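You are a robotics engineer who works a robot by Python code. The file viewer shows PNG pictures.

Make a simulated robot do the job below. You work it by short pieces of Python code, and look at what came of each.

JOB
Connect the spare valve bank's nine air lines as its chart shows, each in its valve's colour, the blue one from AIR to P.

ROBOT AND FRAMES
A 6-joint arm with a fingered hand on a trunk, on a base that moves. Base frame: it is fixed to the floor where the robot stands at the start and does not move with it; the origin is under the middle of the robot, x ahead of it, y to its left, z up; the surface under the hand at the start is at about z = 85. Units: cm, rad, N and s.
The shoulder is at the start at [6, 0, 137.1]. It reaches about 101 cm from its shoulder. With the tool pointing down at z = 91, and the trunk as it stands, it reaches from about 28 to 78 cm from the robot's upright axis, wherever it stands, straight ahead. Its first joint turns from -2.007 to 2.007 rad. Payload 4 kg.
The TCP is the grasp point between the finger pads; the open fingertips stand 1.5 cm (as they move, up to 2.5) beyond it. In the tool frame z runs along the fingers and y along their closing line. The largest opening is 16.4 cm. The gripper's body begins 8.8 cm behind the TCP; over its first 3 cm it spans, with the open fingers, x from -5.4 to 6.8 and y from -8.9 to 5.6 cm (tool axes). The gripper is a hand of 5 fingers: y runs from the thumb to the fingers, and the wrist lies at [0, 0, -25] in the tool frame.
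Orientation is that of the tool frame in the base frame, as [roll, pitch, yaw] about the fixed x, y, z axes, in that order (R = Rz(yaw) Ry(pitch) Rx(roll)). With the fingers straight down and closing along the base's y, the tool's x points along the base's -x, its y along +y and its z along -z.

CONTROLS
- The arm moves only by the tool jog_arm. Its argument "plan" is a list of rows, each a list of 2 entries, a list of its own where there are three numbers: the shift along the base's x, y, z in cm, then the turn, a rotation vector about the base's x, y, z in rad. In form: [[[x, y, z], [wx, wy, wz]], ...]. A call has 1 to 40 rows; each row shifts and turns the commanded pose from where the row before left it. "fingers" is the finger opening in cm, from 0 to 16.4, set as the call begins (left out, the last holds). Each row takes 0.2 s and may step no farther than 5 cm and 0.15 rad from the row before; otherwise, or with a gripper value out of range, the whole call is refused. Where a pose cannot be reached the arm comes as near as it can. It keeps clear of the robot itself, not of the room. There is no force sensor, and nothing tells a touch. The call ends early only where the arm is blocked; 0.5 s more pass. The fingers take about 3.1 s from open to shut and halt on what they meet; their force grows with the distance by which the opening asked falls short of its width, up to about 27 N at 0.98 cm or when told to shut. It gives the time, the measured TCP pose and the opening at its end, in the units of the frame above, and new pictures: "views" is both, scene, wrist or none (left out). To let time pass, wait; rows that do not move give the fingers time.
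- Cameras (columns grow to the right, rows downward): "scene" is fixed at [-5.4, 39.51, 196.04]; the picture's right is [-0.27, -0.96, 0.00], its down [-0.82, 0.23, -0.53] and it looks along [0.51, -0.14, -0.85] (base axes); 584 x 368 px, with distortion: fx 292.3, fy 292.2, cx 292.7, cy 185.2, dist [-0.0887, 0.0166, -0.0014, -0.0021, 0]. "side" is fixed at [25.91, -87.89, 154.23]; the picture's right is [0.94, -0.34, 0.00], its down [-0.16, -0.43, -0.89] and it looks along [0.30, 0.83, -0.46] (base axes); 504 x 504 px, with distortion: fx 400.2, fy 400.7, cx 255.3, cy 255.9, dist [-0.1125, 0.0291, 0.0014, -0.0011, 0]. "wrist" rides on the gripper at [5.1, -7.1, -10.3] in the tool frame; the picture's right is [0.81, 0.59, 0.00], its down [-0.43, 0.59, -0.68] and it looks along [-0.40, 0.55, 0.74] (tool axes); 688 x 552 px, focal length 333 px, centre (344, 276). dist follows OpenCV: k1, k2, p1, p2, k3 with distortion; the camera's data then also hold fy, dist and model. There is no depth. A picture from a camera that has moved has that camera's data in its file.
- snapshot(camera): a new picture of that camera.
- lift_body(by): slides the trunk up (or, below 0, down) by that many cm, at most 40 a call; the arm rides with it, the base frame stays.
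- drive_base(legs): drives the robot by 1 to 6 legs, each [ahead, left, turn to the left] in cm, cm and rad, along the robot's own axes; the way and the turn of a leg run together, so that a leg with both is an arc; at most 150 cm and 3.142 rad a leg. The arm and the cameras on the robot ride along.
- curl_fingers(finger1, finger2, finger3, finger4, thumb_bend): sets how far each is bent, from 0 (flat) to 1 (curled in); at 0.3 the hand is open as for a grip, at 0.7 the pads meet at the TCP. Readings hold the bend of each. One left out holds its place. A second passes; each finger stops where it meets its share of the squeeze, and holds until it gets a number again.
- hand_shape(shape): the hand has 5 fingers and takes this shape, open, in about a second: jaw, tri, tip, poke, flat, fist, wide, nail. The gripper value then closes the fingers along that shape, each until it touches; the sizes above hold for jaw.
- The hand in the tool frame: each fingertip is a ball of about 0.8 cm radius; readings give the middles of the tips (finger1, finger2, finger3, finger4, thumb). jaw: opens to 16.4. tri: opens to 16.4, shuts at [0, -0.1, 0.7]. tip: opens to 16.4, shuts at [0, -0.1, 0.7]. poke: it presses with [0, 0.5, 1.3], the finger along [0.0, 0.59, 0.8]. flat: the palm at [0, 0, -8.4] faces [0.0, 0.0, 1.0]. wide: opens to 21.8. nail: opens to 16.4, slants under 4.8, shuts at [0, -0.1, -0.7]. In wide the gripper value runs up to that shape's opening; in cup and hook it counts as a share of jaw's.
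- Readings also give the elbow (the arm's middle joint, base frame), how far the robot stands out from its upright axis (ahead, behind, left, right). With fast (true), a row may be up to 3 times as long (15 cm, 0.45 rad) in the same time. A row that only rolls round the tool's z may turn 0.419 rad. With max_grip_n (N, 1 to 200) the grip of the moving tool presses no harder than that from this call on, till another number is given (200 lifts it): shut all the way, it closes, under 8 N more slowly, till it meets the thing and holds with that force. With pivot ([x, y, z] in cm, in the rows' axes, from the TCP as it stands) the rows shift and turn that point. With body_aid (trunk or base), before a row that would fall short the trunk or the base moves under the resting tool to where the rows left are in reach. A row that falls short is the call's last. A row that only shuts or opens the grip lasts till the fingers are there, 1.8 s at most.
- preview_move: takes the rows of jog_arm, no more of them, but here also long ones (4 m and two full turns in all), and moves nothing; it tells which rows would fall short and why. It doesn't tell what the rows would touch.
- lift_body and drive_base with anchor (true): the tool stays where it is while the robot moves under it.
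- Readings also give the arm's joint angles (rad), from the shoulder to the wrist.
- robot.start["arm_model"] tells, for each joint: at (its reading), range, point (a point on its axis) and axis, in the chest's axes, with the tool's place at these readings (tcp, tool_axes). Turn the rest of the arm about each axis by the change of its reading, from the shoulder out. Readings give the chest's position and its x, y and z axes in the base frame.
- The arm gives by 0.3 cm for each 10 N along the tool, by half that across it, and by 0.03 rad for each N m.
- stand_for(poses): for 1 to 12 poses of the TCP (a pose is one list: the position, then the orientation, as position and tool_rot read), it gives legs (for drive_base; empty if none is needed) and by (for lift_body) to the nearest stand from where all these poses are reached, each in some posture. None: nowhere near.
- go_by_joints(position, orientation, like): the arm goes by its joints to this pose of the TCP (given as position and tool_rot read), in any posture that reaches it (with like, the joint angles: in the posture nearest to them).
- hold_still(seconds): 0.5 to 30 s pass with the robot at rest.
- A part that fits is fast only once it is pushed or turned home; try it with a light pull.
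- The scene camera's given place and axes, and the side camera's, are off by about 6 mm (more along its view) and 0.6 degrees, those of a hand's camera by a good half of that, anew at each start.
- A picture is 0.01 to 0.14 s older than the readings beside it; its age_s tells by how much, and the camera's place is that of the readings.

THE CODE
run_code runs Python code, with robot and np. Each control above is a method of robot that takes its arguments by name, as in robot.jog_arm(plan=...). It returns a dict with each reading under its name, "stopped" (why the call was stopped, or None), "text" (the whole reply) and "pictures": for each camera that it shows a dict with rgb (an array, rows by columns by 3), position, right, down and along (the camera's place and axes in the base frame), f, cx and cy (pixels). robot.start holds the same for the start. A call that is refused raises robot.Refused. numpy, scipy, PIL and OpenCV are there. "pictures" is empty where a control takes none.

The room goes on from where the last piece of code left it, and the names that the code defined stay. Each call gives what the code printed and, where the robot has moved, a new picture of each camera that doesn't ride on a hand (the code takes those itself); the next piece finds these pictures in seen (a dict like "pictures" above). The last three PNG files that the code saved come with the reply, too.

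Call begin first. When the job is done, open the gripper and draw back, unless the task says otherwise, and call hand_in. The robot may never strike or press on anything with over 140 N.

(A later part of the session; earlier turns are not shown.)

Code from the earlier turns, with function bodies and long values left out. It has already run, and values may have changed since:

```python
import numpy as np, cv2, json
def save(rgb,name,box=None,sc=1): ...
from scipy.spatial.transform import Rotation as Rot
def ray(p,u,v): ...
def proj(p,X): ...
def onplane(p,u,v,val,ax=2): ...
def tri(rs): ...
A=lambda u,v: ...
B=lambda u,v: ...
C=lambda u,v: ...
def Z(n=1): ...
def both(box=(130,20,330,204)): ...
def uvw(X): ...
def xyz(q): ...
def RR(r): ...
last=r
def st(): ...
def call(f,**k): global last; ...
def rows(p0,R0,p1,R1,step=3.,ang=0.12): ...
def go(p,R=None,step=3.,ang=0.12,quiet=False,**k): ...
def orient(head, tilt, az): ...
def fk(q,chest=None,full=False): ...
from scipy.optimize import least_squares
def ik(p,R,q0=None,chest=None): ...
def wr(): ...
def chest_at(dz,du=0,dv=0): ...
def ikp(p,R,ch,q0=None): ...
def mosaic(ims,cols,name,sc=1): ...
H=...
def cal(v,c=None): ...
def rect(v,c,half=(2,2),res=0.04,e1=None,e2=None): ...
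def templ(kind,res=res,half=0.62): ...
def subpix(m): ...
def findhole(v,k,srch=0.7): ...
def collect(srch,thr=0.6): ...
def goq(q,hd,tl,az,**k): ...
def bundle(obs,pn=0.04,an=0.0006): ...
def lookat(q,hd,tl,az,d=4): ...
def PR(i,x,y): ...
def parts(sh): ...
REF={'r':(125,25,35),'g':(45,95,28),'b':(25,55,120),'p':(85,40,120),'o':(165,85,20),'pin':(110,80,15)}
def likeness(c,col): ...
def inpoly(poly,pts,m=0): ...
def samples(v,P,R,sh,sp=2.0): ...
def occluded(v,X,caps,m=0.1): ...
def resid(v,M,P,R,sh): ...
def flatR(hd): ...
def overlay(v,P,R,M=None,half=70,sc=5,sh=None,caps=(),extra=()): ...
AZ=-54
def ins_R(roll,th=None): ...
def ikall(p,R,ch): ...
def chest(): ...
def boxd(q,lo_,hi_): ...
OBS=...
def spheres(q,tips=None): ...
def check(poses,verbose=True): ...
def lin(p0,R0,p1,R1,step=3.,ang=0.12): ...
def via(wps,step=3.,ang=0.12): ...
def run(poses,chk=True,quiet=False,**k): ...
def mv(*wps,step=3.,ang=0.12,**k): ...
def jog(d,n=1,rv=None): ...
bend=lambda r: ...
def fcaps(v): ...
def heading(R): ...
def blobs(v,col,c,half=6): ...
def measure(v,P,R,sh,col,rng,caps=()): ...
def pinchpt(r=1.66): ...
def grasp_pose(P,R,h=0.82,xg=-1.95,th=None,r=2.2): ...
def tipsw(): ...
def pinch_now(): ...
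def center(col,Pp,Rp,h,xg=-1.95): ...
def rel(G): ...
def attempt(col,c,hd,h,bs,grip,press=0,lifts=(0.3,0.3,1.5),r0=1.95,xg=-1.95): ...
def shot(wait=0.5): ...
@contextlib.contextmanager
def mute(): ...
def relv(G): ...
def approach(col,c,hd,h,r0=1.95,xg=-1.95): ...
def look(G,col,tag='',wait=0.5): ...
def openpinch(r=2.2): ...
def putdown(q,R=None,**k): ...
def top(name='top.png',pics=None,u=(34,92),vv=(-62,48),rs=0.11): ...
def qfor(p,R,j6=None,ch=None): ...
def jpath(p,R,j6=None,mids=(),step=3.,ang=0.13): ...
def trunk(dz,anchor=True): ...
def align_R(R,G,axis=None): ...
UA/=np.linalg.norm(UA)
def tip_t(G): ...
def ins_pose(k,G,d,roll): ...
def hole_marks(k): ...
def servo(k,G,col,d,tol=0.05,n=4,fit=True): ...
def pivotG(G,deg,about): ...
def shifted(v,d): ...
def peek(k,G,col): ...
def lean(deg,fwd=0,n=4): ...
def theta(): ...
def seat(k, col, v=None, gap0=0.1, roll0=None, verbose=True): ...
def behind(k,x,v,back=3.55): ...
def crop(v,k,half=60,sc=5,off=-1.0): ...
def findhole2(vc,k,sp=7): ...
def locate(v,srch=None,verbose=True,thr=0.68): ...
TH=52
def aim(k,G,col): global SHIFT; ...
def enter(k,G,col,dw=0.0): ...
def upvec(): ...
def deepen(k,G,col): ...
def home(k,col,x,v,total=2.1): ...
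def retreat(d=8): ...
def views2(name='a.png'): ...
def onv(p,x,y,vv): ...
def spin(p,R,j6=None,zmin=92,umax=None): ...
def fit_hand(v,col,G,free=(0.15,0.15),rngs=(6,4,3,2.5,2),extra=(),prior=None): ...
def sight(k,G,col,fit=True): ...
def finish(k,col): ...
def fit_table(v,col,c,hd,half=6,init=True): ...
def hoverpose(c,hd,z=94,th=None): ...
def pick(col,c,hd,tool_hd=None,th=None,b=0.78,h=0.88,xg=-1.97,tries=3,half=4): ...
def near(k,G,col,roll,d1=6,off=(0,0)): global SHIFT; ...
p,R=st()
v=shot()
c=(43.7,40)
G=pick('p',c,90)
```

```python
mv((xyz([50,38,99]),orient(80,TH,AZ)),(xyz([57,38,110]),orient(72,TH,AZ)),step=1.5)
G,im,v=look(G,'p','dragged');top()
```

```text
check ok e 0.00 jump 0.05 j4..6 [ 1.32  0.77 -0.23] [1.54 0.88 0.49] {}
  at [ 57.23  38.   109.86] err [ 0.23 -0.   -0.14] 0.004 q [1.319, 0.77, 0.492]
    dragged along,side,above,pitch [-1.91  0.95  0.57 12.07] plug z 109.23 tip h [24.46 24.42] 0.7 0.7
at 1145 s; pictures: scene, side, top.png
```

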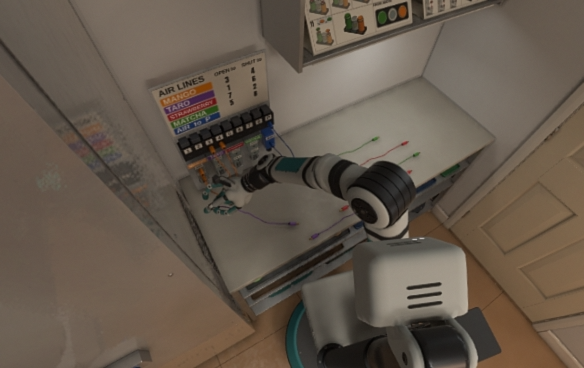

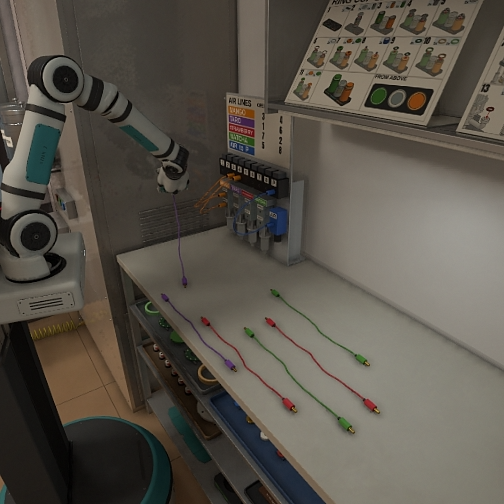

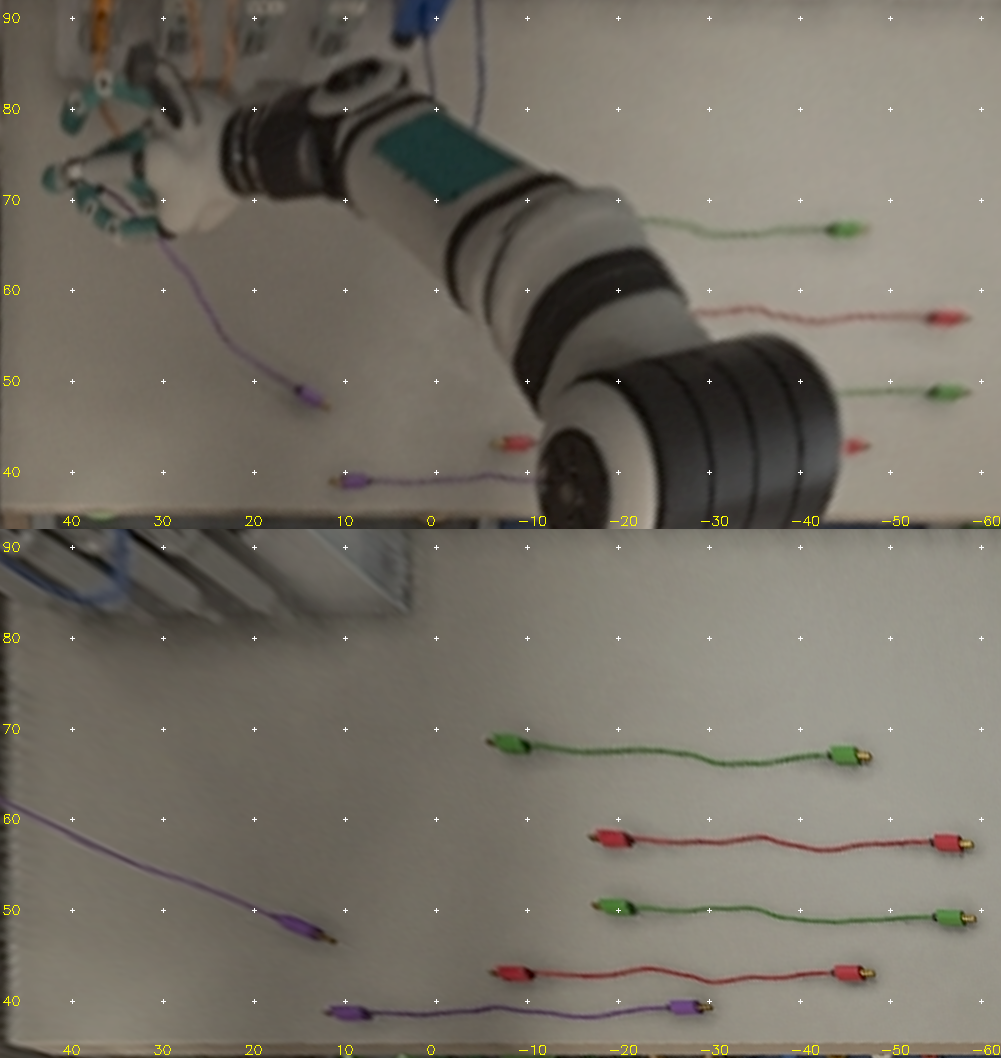

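```python
mv((xyz([56,41,111.5]),None),(xyz([53,42,111]),None),step=1.2)
G,im,v=look(G,'p','dragged')
mv((xyz([55,32,106]),orient(60,TH,AZ)),(xyz([57,23,101]),orient(45,TH,AZ)),step=1.5)
trunk(-40)
G,im,v=look(G,'p','ready');save(v['rgb'],'b.png');top()
```

```text
check ok e 0.00 jump 0.03 j4..6 [1.31 0.69 0.51] [1.37 0.76 0.56] {('wall', 'tip'): 1.4}
  at [ 52.74  41.84 110.96] err [-0.26 -0.16 -0.04] 0.002 q [1.374, 0.689, 0.52]
    dragged along,side,above,pitch [-2.    0.95  0.37  9.97] plug z 110.52 tip h [25.5  25.55] 0.7 0.7
  check ok e 0.00 jump 0.05 j4..6 [ 1.4   0.62 -0.01] [1.92 0.68 0.49] {}
  at [ 57.02  23.1  101.06] err [0.02 0.1  0.06] 0.002 q [1.927, 0.623, -0.021]
    ready along,side,above,pitch [-2.    0.95  0.59 14.09] plug z 100.54 tip h [15.55 15.6 ] 0.7 0.7
at 1154 s; pictures: scene, side, b.png, top.png
```

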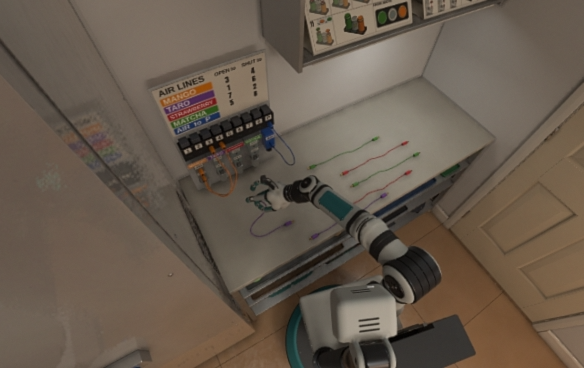

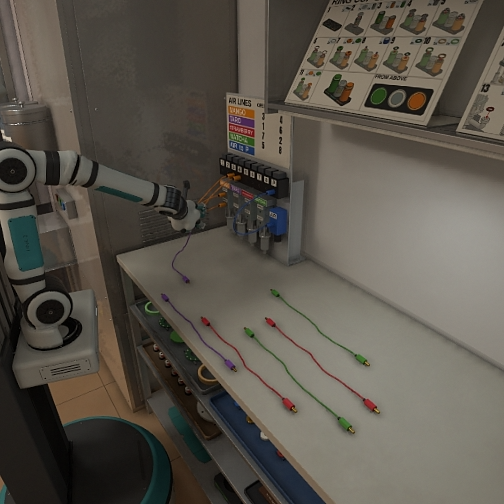

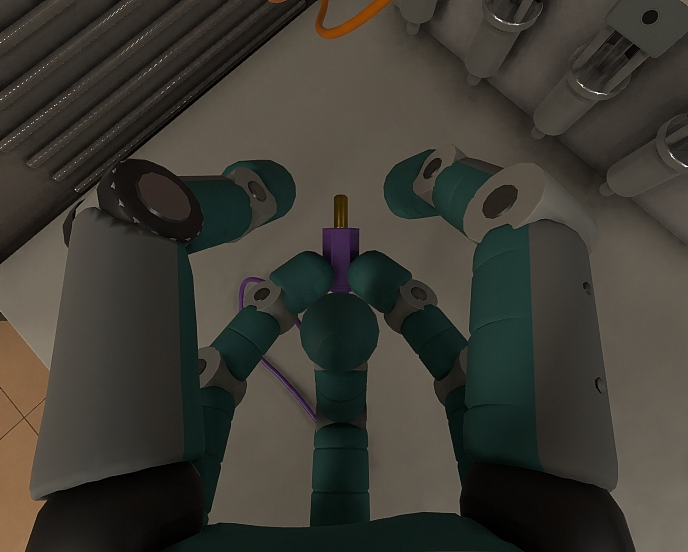

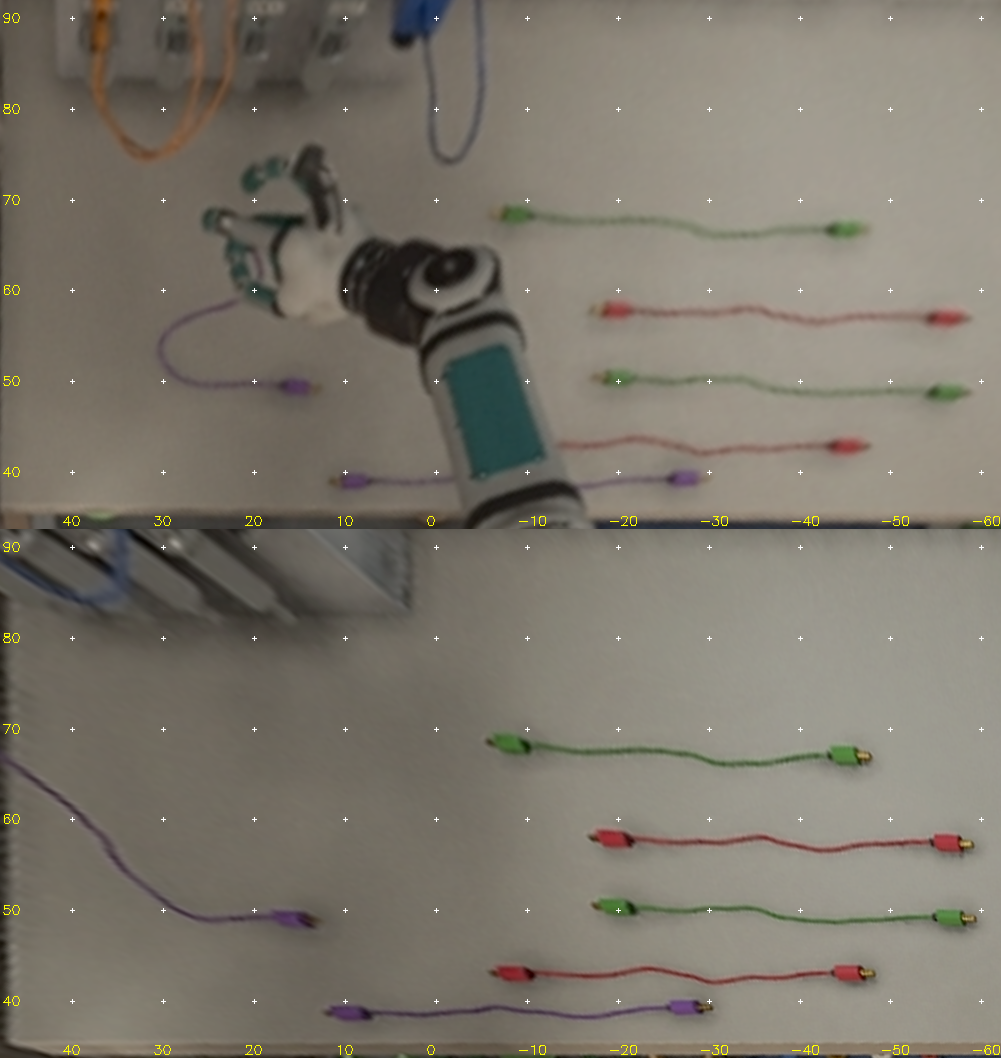

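```python
p,R=ins_pose('pS',G,8,-55);mv((p+xyz([0,-7,0]),R),step=1.5,ang=0.08)
G,e,im1,v=sight('pS',G,'p')
save(v['rgb'],'b.png');views2('a.png')
```

```text
  check ok e 0.00 jump 0.05 j4..6 [1.16 0.66 0.99] [1.51 0.76 1.7 ] {}
  at [67.54 21.58 99.96] err [ 0.24  0.08 -0.02] 0.006 q [1.504, 0.754, 1.7]
    holes pO:0.90 pS:0.89 res 0.24 shift [-0.04 -0.05  0.02]
    tip-hole [-7.83 -7.01 -0.03] yaw -1.0 pitch 1.2 grip [-2.05  0.96  0.7  15.21] tip_t [ 1.26 -1.65  2.93] | free [ 0.65 14.87] [ 1.26 -1.66  2.9 ]
at 1158 s; pictures: scene, side, b.png, a.png
```

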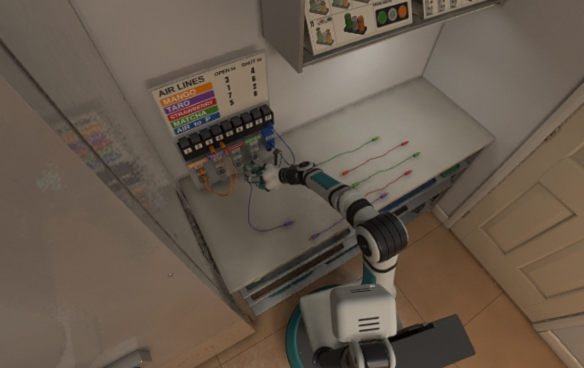

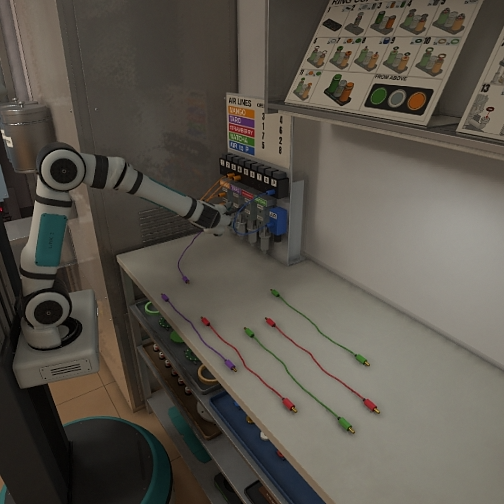

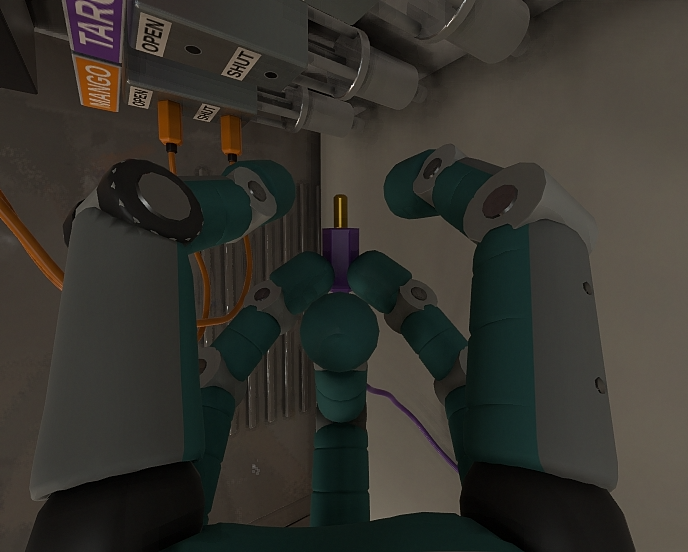

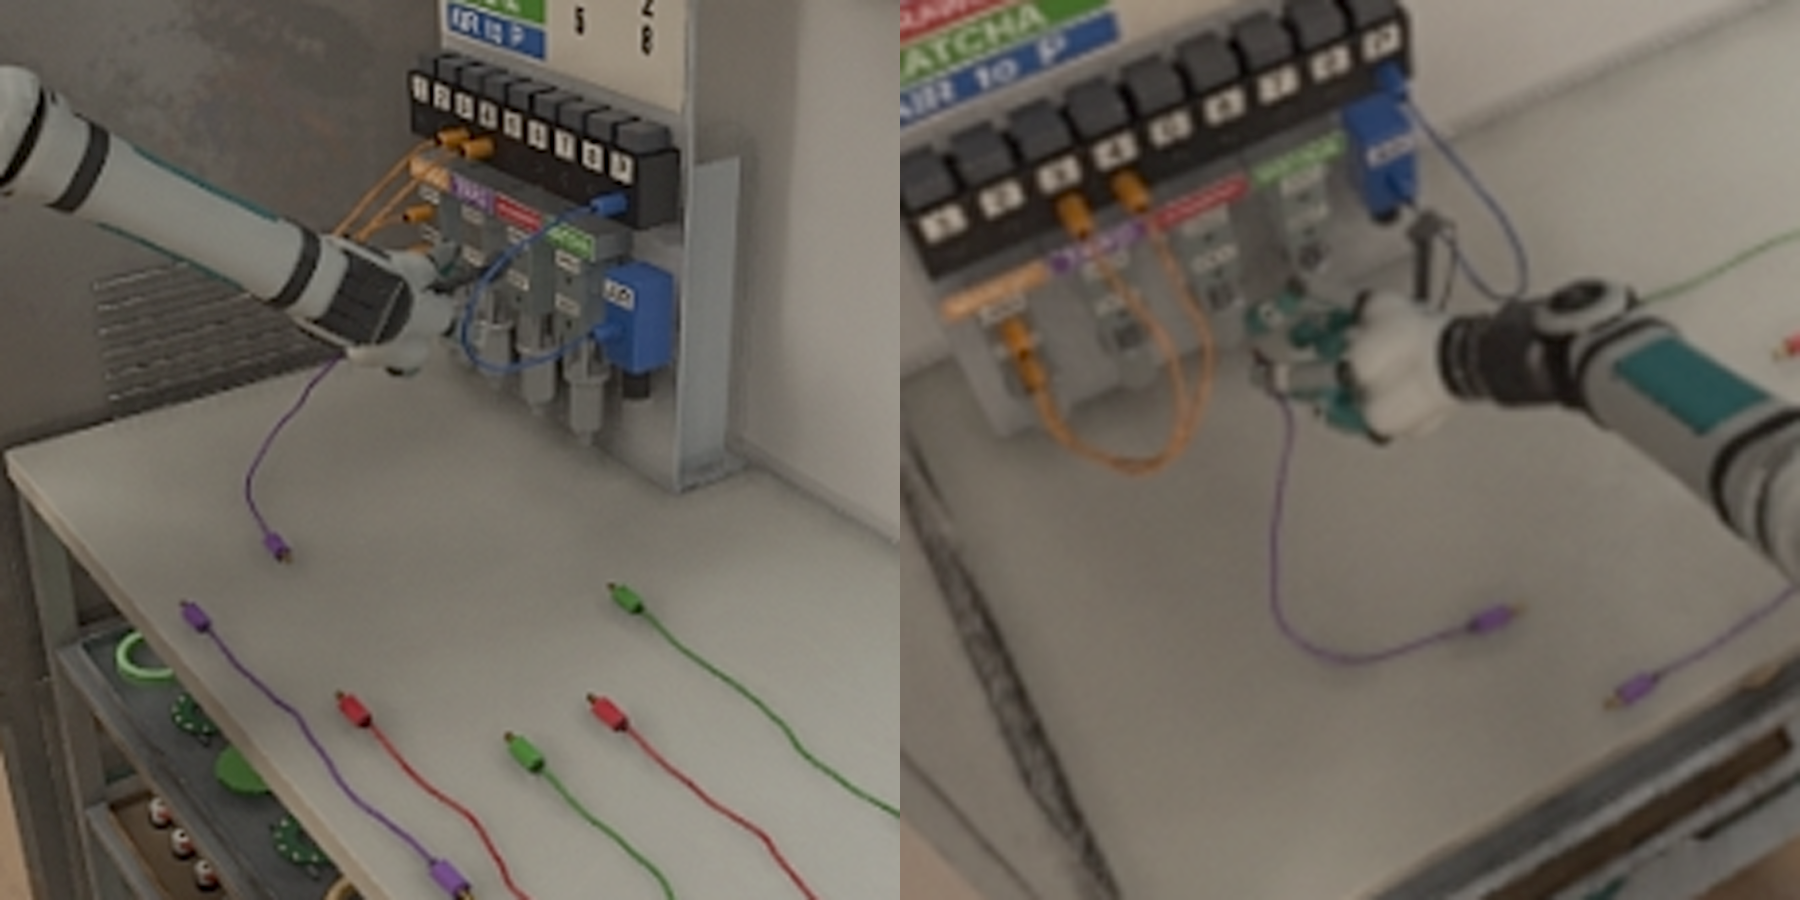

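```python
def ins_pose(k,G,d,roll):
    R=align_R(ins_R(roll),G)
    th=np.degrees(np.arcsin(R[:,2]@UA))
    if th<42:
        up=-(R[:,2]-UA*(R[:,2]@UA));up/=np.linalg.norm(up)
        R=Rot.from_rotvec(np.cross(UA,up)*np.radians(min(42-th,6))).as_matrix()@R
    return xyz(H[k])-UA*d-R@tip_t(G),R
G=near('pS',G,'p',-55,d1=5.5,off=(-4,0))
print(theta())
views2('b.png')
```

```text
check ok e 0.00 jump 0.05 j4..6 [1.55 0.63 1.63] [1.64 0.71 1.68] {}
  at [69.69 24.66 99.78] err [-0.03 -0.05 -0.06] 0.008 q [1.648, 0.639, 1.632]
    holes pO:0.86 pS:0.84 res 0.11 shift [-0.05 -0.02  0.08]
    tip-hole [-5.62 -4.13 -0.02] yaw -4.9 pitch 3.7 grip [-2.03  0.96  0.71 16.1 ] tip_t [ 1.26 -1.67  2.89] | free [ 0.71 16.19] [ 1.26 -1.68  2.89]
  check ok e 0.00 jump 0.02 j4..6 [1.65 0.56 1.64] [1.65 0.62 1.68] {}
  at [72.28 28.72 99.91] err [ 0.01 -0.04  0.15] 0.003 q [1.651, 0.571, 1.679]
    holes pO:0.90 pS:0.92 res 0.04 shift [-0.08  0.02  0.05]
    tip-hole [-3.08 -0.08  0.09] yaw -4.7 pitch 3.1 grip [-2.04  0.96  0.69 15.73] tip_t [ 1.27 -1.68  2.9 ] | free [ 0.6  15.17] [ 1.28 -1.69  2.85]
    holes pO:0.88 pS:0.90 res 0.07 shift [-0.02  0.02  0.04]
    tip-hole [-2.97  0.01  0.02] yaw -4.6 pitch 3.0 grip [-2.04  0.96  0.69 15.57] tip_t [ 1.26 -1.67  2.91] | free [ 0.6  15.05] [ 1.28 -1.69  2.85]
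41.818509305541816
at 1164 s; pictures: scene, side, a.png, b.png
```

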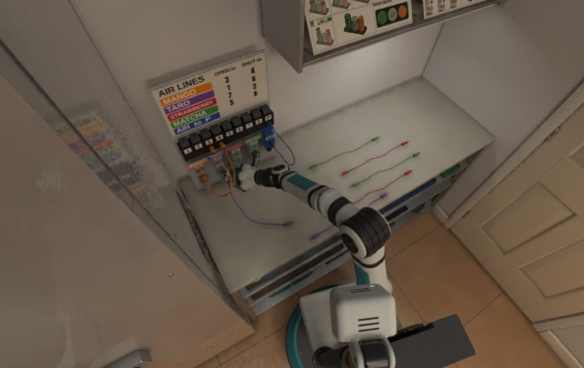

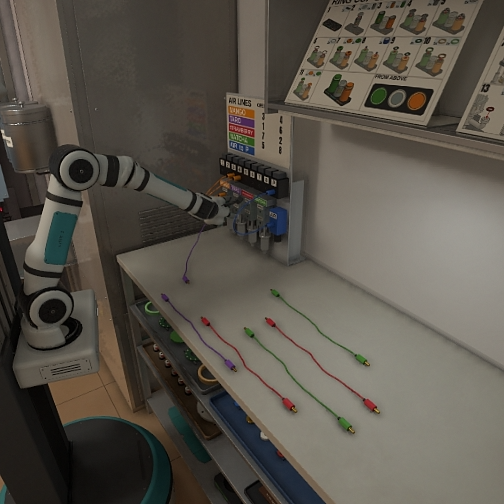

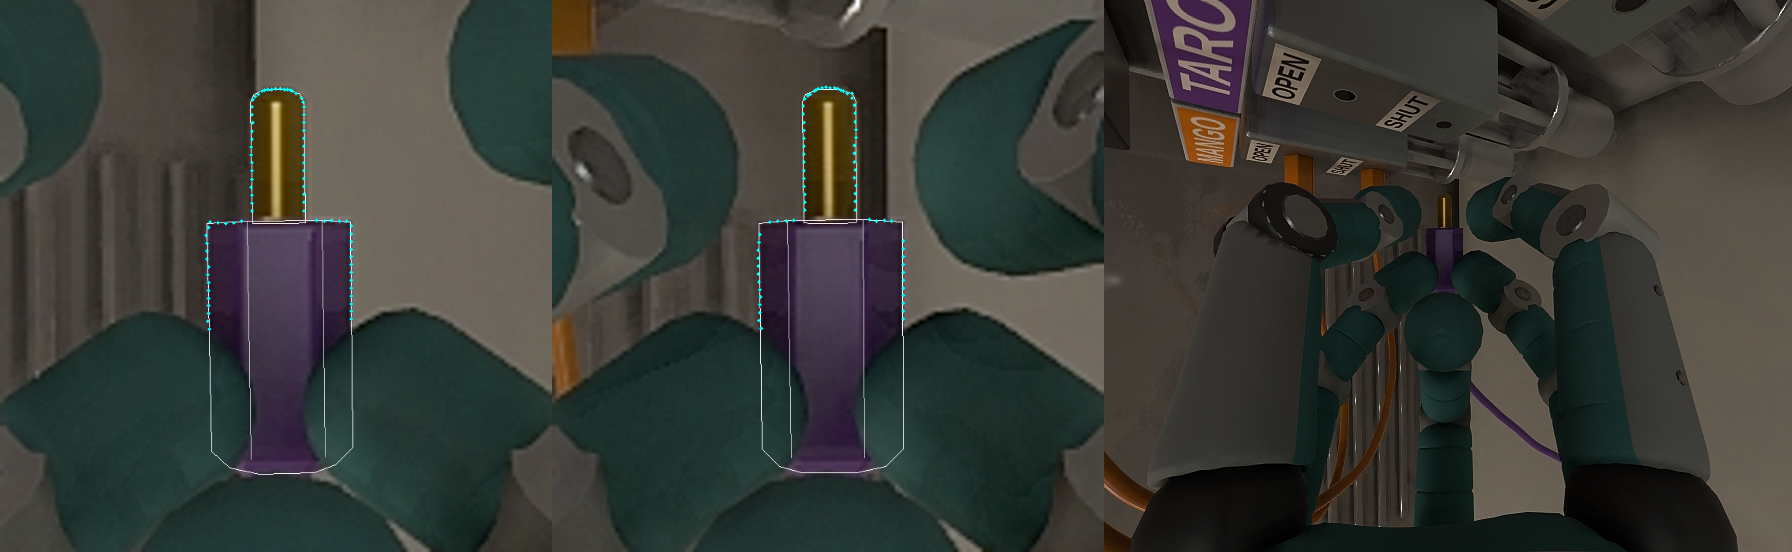

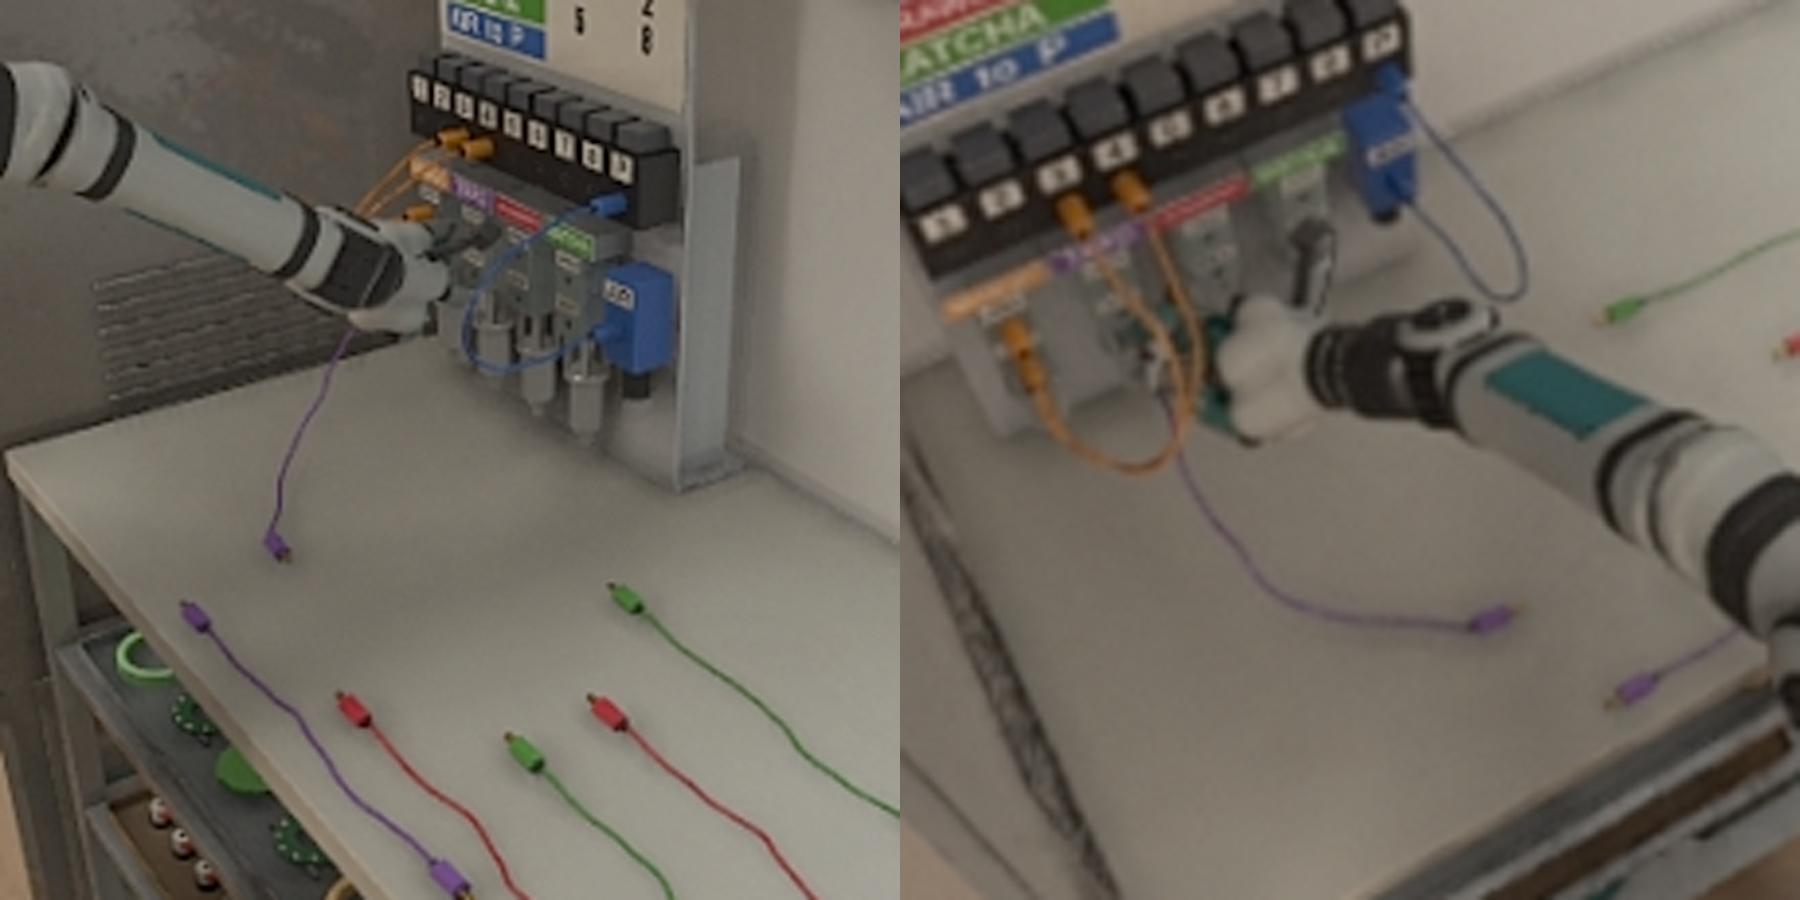

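```python
e=enter('pS',G,'p')
```

```text
tip-hole [-2.96  0.02  0.01] holes 2 shift [-0.01  0.04  0.03]
    tip-hole [-1.22 -0.04  0.01] holes 3 shift [-0.09 -0.    0.05]
    tip-hole [-0.58  0.05 -0.05] holes 3 shift [-0.03 -0.01  0.09]
    tip-hole [ 0.39  0.05 -0.03] holes 2 shift [-0.1   0.03  0.06]
    tips [0.64, 0.82, 0.37] [-1.0, -0.4, 0.42] theta 41.8
at 1169 s; pictures: scene, side, a.png
```

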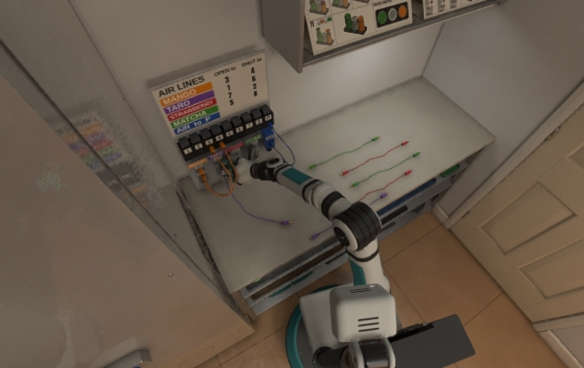

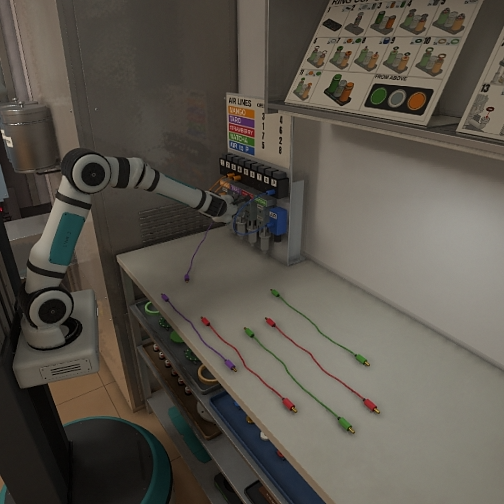

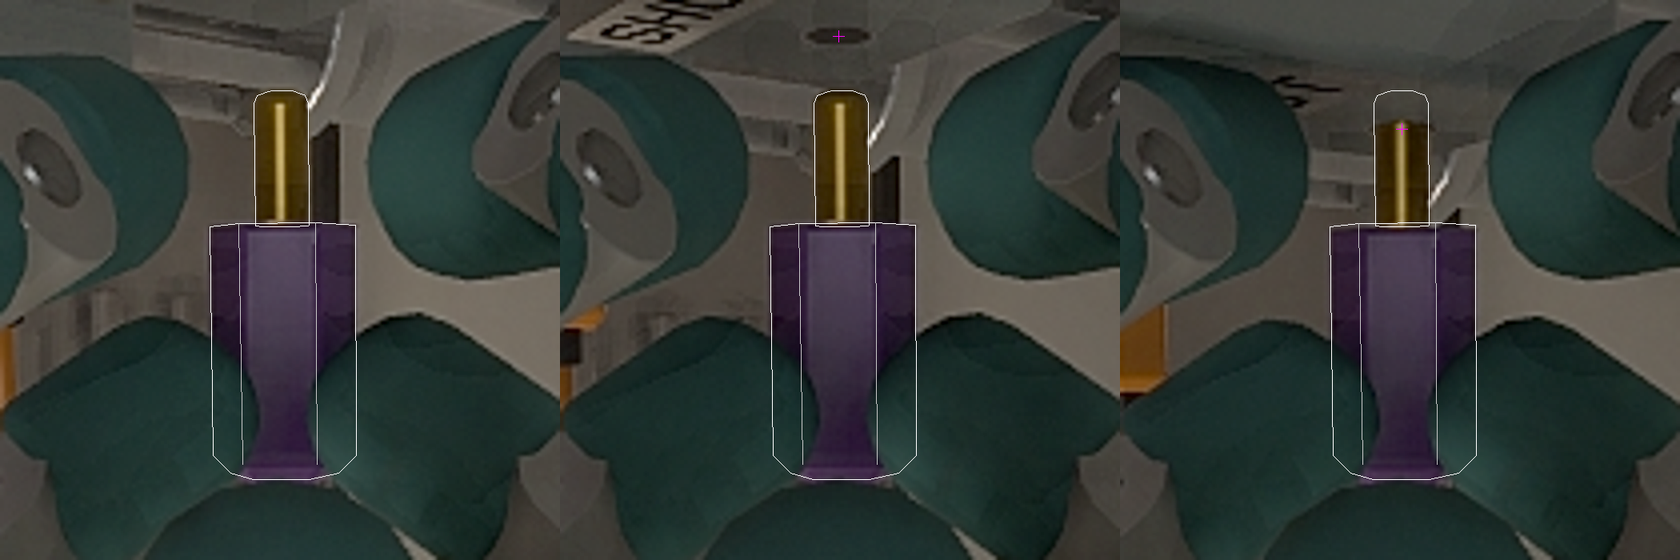

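```python
def straighten(G):
    a=st()[1]@G[1][:,0];d=(a-UA*(a@UA))*2.7
    if np.linalg.norm(d)>0.1: print('    straighten',uvw(d));jog(uvw(d)+[0.1,0,0],2)
straighten(G)
x=finish('pS','p');print(x)
```

```text
straighten [-0.   -0.21  0.14]
    pinch [-2.5  -0.31  0.2 ] theta 47.8
    holes rS:0.97 pO:0.88 res 0.21 shift [-0.03  0.06  0.05]
    seat gap 0.62 off [-0.01  0.01] roll,pitch,yaw [52.33 -3.27 -3.23] n 69
    to behind [-0.33  0.49 -0.39]
    clamp [-4.26 -0.36  0.21]
    cmd 0.9 pinch [-3.95 -0.16  0.12] tcp [ 0.39 -0.01  0.01]
    cmd 1.4 pinch [-3.57 -0.18  0.2 ] tcp [0.73 0.03 0.07]
    cmd 1.8 pinch [-3.54 -0.2   0.27] tcp [ 0.85 -0.06  0.2 ]
    cmd 2.1 pinch [-3.54 -0.13  0.11] tcp [ 0.95 -0.15  0.13]
    holes rS:0.98 pO:0.86 res 0.02 shift [-0.05 -0.07  0.03]
    seat gap -0.03 off [ 0.03 -0.01] roll,pitch,yaw [56.21 -0.59 -1.12] n 69
[-0.03  0.03 -0.01  0.98 -0.01 -0.02]
at 1190 s; pictures: scene, side, c.png
```

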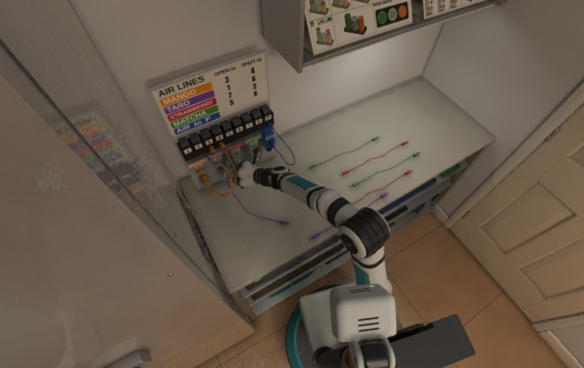

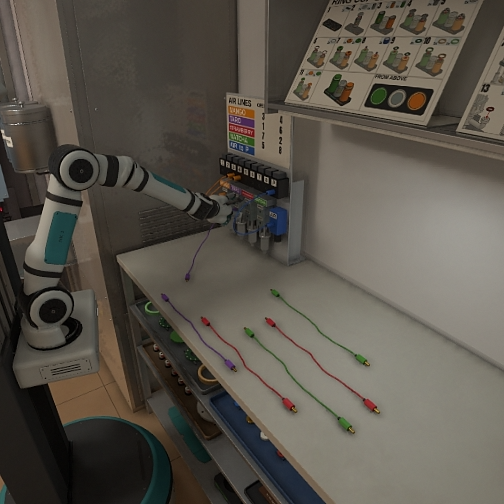

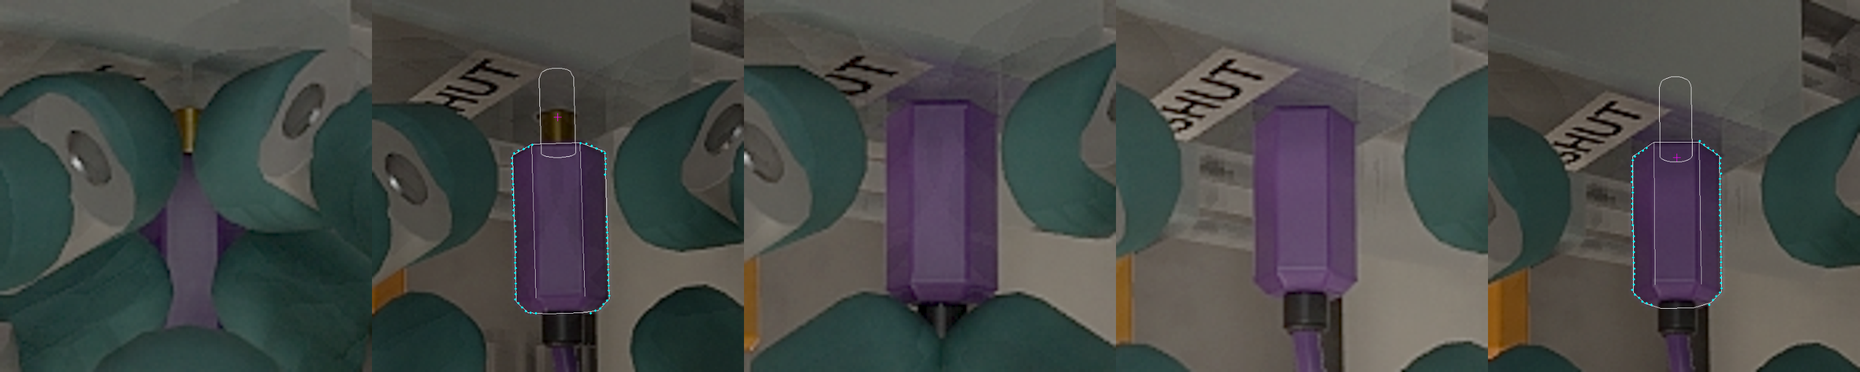

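```python
retreat(9)
mv((xyz([58,21,104]),None),step=2)
trunk(-28)
mv((xyz([52,20,104]),orient(55,TH,AZ)),step=2)
trunk(-15)
for tag,(p,R) in dict(pick=hoverpose((39,9.3),90,87),pick80=hoverpose((39,9.3),80,87),up=(xyz([41,12,127]),orient(50,TH,AZ)),hang=(xyz([62.5,-25,127]),orient(30,TH,AZ)),mid=(xyz([59,-8,105]),orient(55,TH,AZ)),down=(xyz([55,9,87.5]),orient(85,TH,AZ))).items():
    print(tag,[np.round(q,2) for q in ikall(p,R,chest())])
top()
```

```text
check ok e 0.00 jump 0.05 j4..6 [1.67 0.58 1.58] [1.71 0.6  1.65] {}
  at [ 57.99  20.95 103.88] err [-0.01 -0.05 -0.12] 0.002 q [1.712, 0.606, 1.574]
  check ok e 0.00 jump 0.09 j4..6 [1.3  0.76 0.46] [2.06 0.82 0.97] {}
  at [ 51.85  19.98 104.12] err [-0.15 -0.02  0.12] 0.006 q [1.304, 0.813, 0.454]
pick [array([ 0.27,  0.87,  0.  ,  2.14,  0.95,  0.98, -0.49])]
pick80 [array([ 0.32,  0.85,  0.  ,  2.23,  1.12,  0.93, -0.56])]
up []
hang [array([0.56, 0.46, 0.  , 1.45, 0.97, 1.2 , 0.8 ])]
mid [array([0.39, 0.62, 0.  , 1.81, 1.07, 1.11, 0.18])]
down [array([ 0.11,  0.98,  0.  ,  1.75,  1.03,  1.08, -0.18])]
at 1202 s; pictures: scene, side, top.png
```

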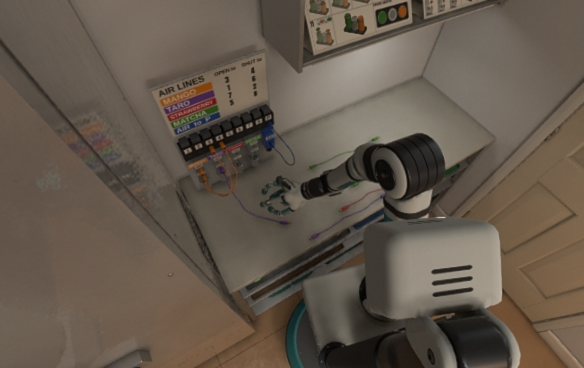

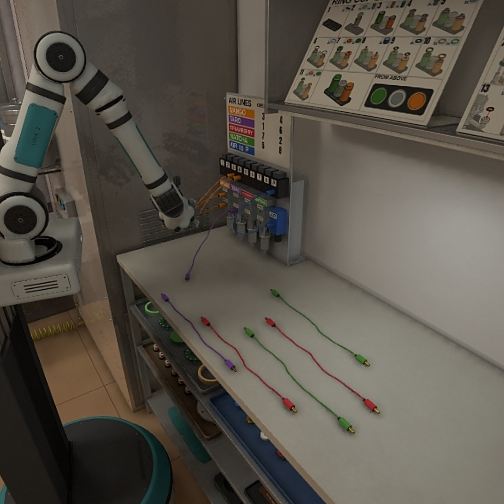

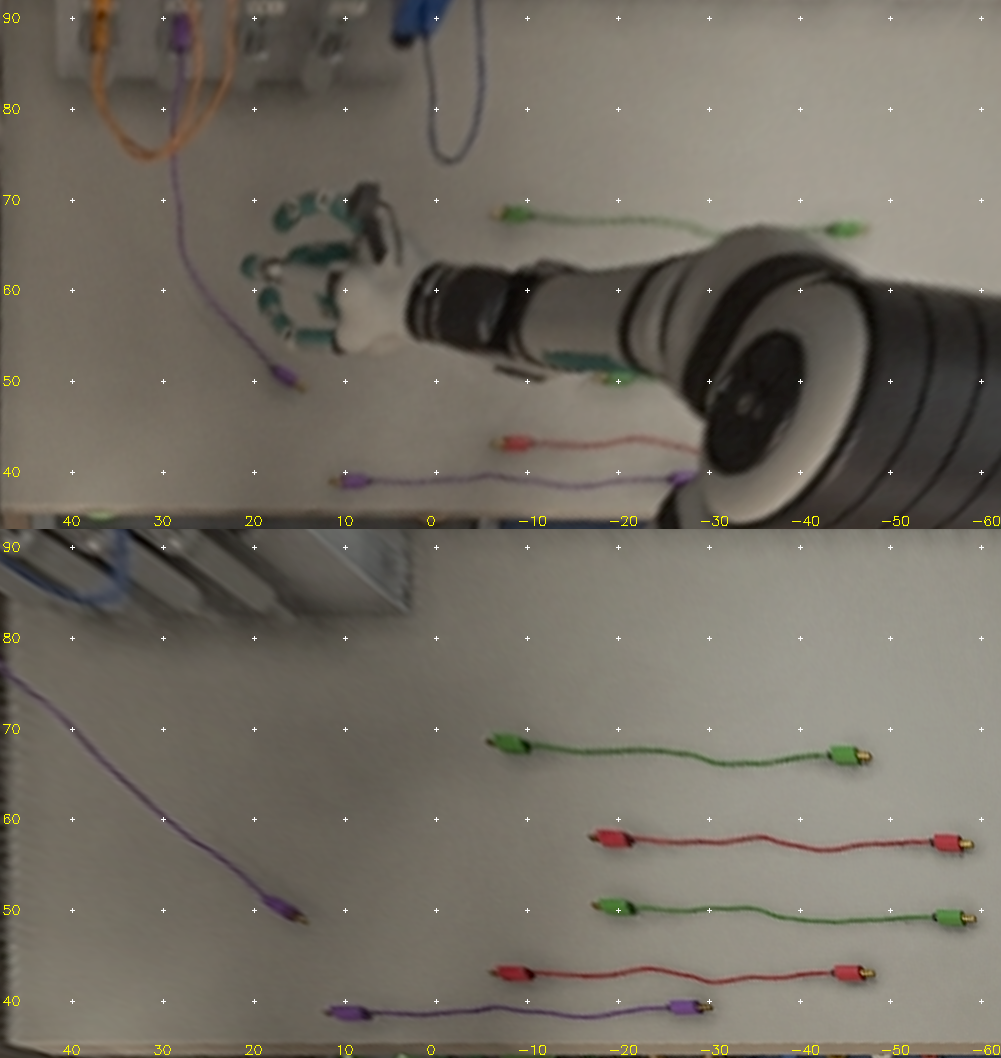

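```python
c=(39,9.3)
mv(hoverpose(c,88,100));mv(hoverpose(c,88))
G=pick('p',c,90)
for dz in (-15,-25):
  for hd in (60,75,90):
    print(dz,hd,[[np.round(q[3:],2) for q in ikall(xyz(pp),orient(hd,TH,AZ),chest_at(dz,0,10))] for pp in ([40,14,112],[43,15,121],[47,15,127])])
```

```text
check ok e 0.00 jump 0.14 j4..6 [ 0.81  0.85 -0.27] [ 1.54  1.15 -0.09] {}
  at [ 38.8    5.66 100.25] err [-0.07  0.16  0.25] 0.007 q [0.805, 1.164, -0.269]
  check ok e 0.00 jump 0.06 j4..6 [ 0.83  1.06 -0.37] [ 0.88  1.13 -0.3 ] {}
  at [38.86  6.5  94.01] err [-0.05 -0.2   0.01] 0.007 q [0.878, 1.056, -0.372]
  plug [38.76  9.77 91.2  85.8 ] n 80 good 79 tip 16
    open [-2.07  1.73  0.2   0.03] mismatch 0
    closed along,side,above,pitch [-2.02  1.07  0.32  2.56] plug z 86.19 tip h [1.31 1.41] 0.7 0.7
    lifted along,side,above,pitch [-2.07  1.07  0.62  4.85] plug z 87.79 tip h [3.13 3.23] 0.7 0.7
-15 60 [[], [array([2.47, 1.07, 1.09, 0.49])], [array([2.29, 1.02, 1.14, 0.67])]]
-15 75 [[array([2.48, 1.02, 1.15, 0.08])], [array([2.33, 0.96, 1.26, 0.36])], [array([2.15, 0.94, 1.33, 0.52])]]
-15 90 [[array([2.33, 0.87, 1.27, 0.02])], [array([2.19, 0.85, 1.41, 0.25])], []]
-25 60 [[], [], []]
-25 75 [[array([2.39, 0.93, 1.32, 0.35])], [], []]
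-25 90 [[], [], []]
at 1216 s; pictures: scene, side, pick0.png
```

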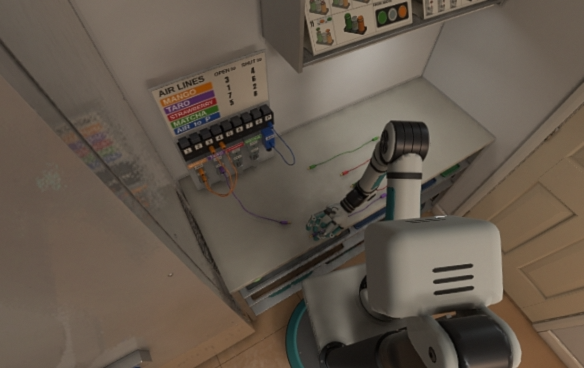

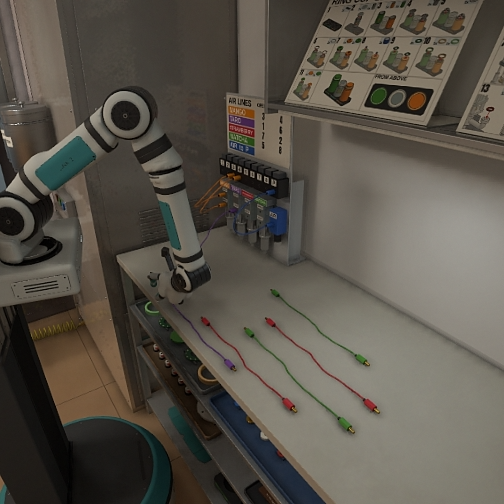

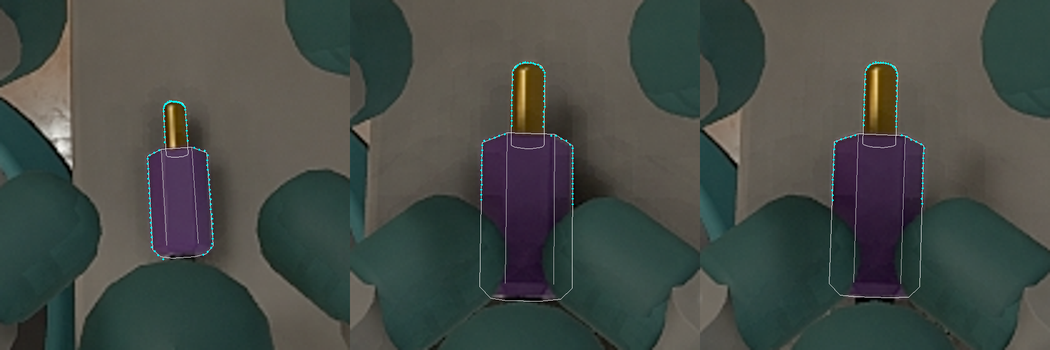

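```python
trunk(-10)
mv((xyz([40,14,108]),orient(78,TH,AZ)),(xyz([42,13,120]),orient(68,TH,AZ)),(xyz([46,10,128]),orient(55,TH,AZ)),step=1.5)
call('hold_still',seconds=1.5)
mv((xyz([62.5,-26,128]),orient(30,TH,AZ)),step=1.3)
call('hold_still',seconds=3)
G,im,v=look(G,'p','hanging');save(im,'b.png')
```

```text
check ok e 0.00 jump 0.05 j4..6 [ 0.96  0.96 -0.53] [1.11 1.14 0.53] {}
  at [ 45.86  10.09 128.01] err [-0.14  0.09  0.01] 0.007 q [1.044, 1.129, 0.536]
  check ok e 0.00 jump 0.04 j4..6 [0.99 1.14 0.51] [1.04 1.17 0.73] {}
  at [ 62.64 -26.23 127.98] err [ 0.14 -0.23 -0.02] 0.009 q [0.997, 1.155, 0.73]
    hanging along,side,above,pitch [-2.03  1.05  0.47 15.82] plug z 127.64 tip h [42.54 42.7 ] 0.7 0.71
at 1238 s; pictures: scene, side, b.png
```

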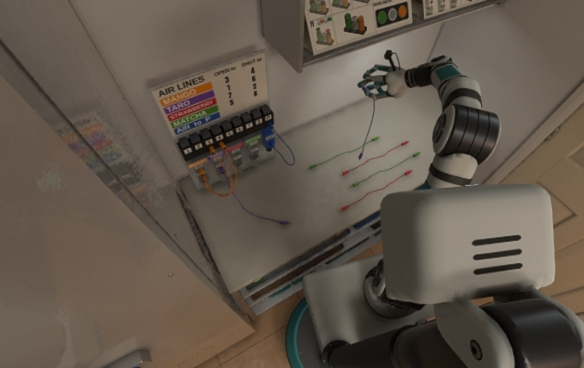

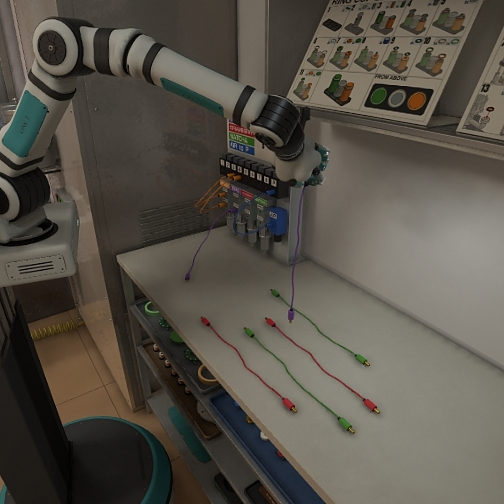

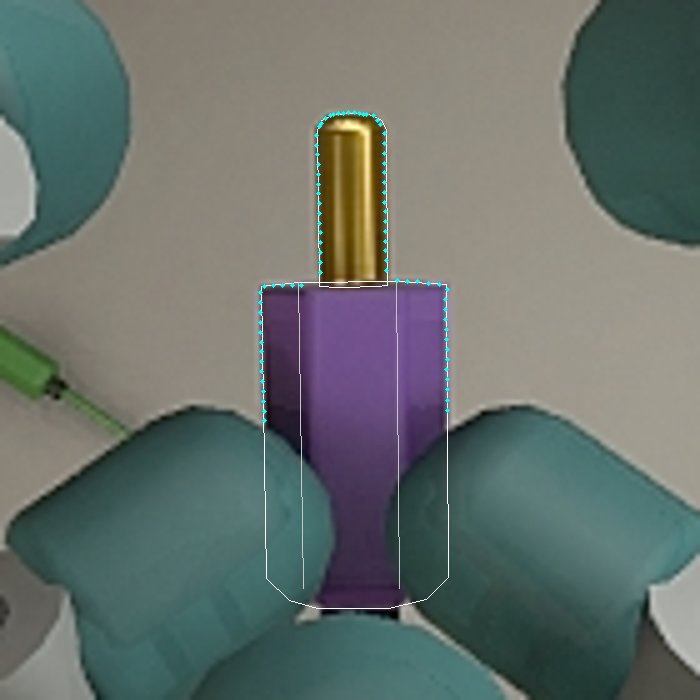

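```python
def tri2(a,b):
    o=least_squares(lambda X:np.r_[proj(seen['scene'],X[None])[0]-a,proj(seen['side'],X[None])[0]-b],xyz([60,0,90]));return uvw(o.x),o.fun
print(tri2((361,155),(291,315)))
```

```text
(array([ 58.35, -27.76,  93.01]), array([ 0.03,  0.11,  0.05, -0.04]))
at 1238 s; pictures: none, as the robot has not moved
```

```python
mv((xyz([65.3,-23.5,125]),orient(46,TH,AZ)),step=0.6,ang=0.04)
call('hold_still',seconds=2)
mv((xyz([65,-21,121.5]),orient(48,TH,AZ)),(xyz([63.5,-13,116]),orient(55,TH,AZ)),(xyz([58,-2,105]),orient(68,TH,AZ)),(xyz([55.5,6,94]),orient(85,TH,AZ)),(xyz([55,9,89]),orient(92,TH,AZ)),step=1.2)
G,im,v=look(G,'p','low')
top()
```

```text
check ok e 0.00 jump 0.03 j4..6 [0.94 1.18 0.63] [0.99 1.36 0.72] {('shelf', 'cam'): 2.4}
  at [ 65.51 -23.31 124.92] err [ 0.21  0.19 -0.08] 0.004 q [0.937, 1.358, 0.63]
  check ok e 0.00 jump 0.03 j4..6 [ 0.94  1.12 -0.2 ] [1.02 1.35 0.61] {('shelf', 'cam'): 2.2}
  at [54.75  8.92 89.08] err [-0.25 -0.08  0.08] 0.003 q [0.941, 1.117, -0.206]
    low along,side,above,pitch [-2.    1.05  0.85 20.28] plug z 88.59 tip h [3.66 3.82] 0.7 0.71
at 1254 s; pictures: scene, side, top.png
```

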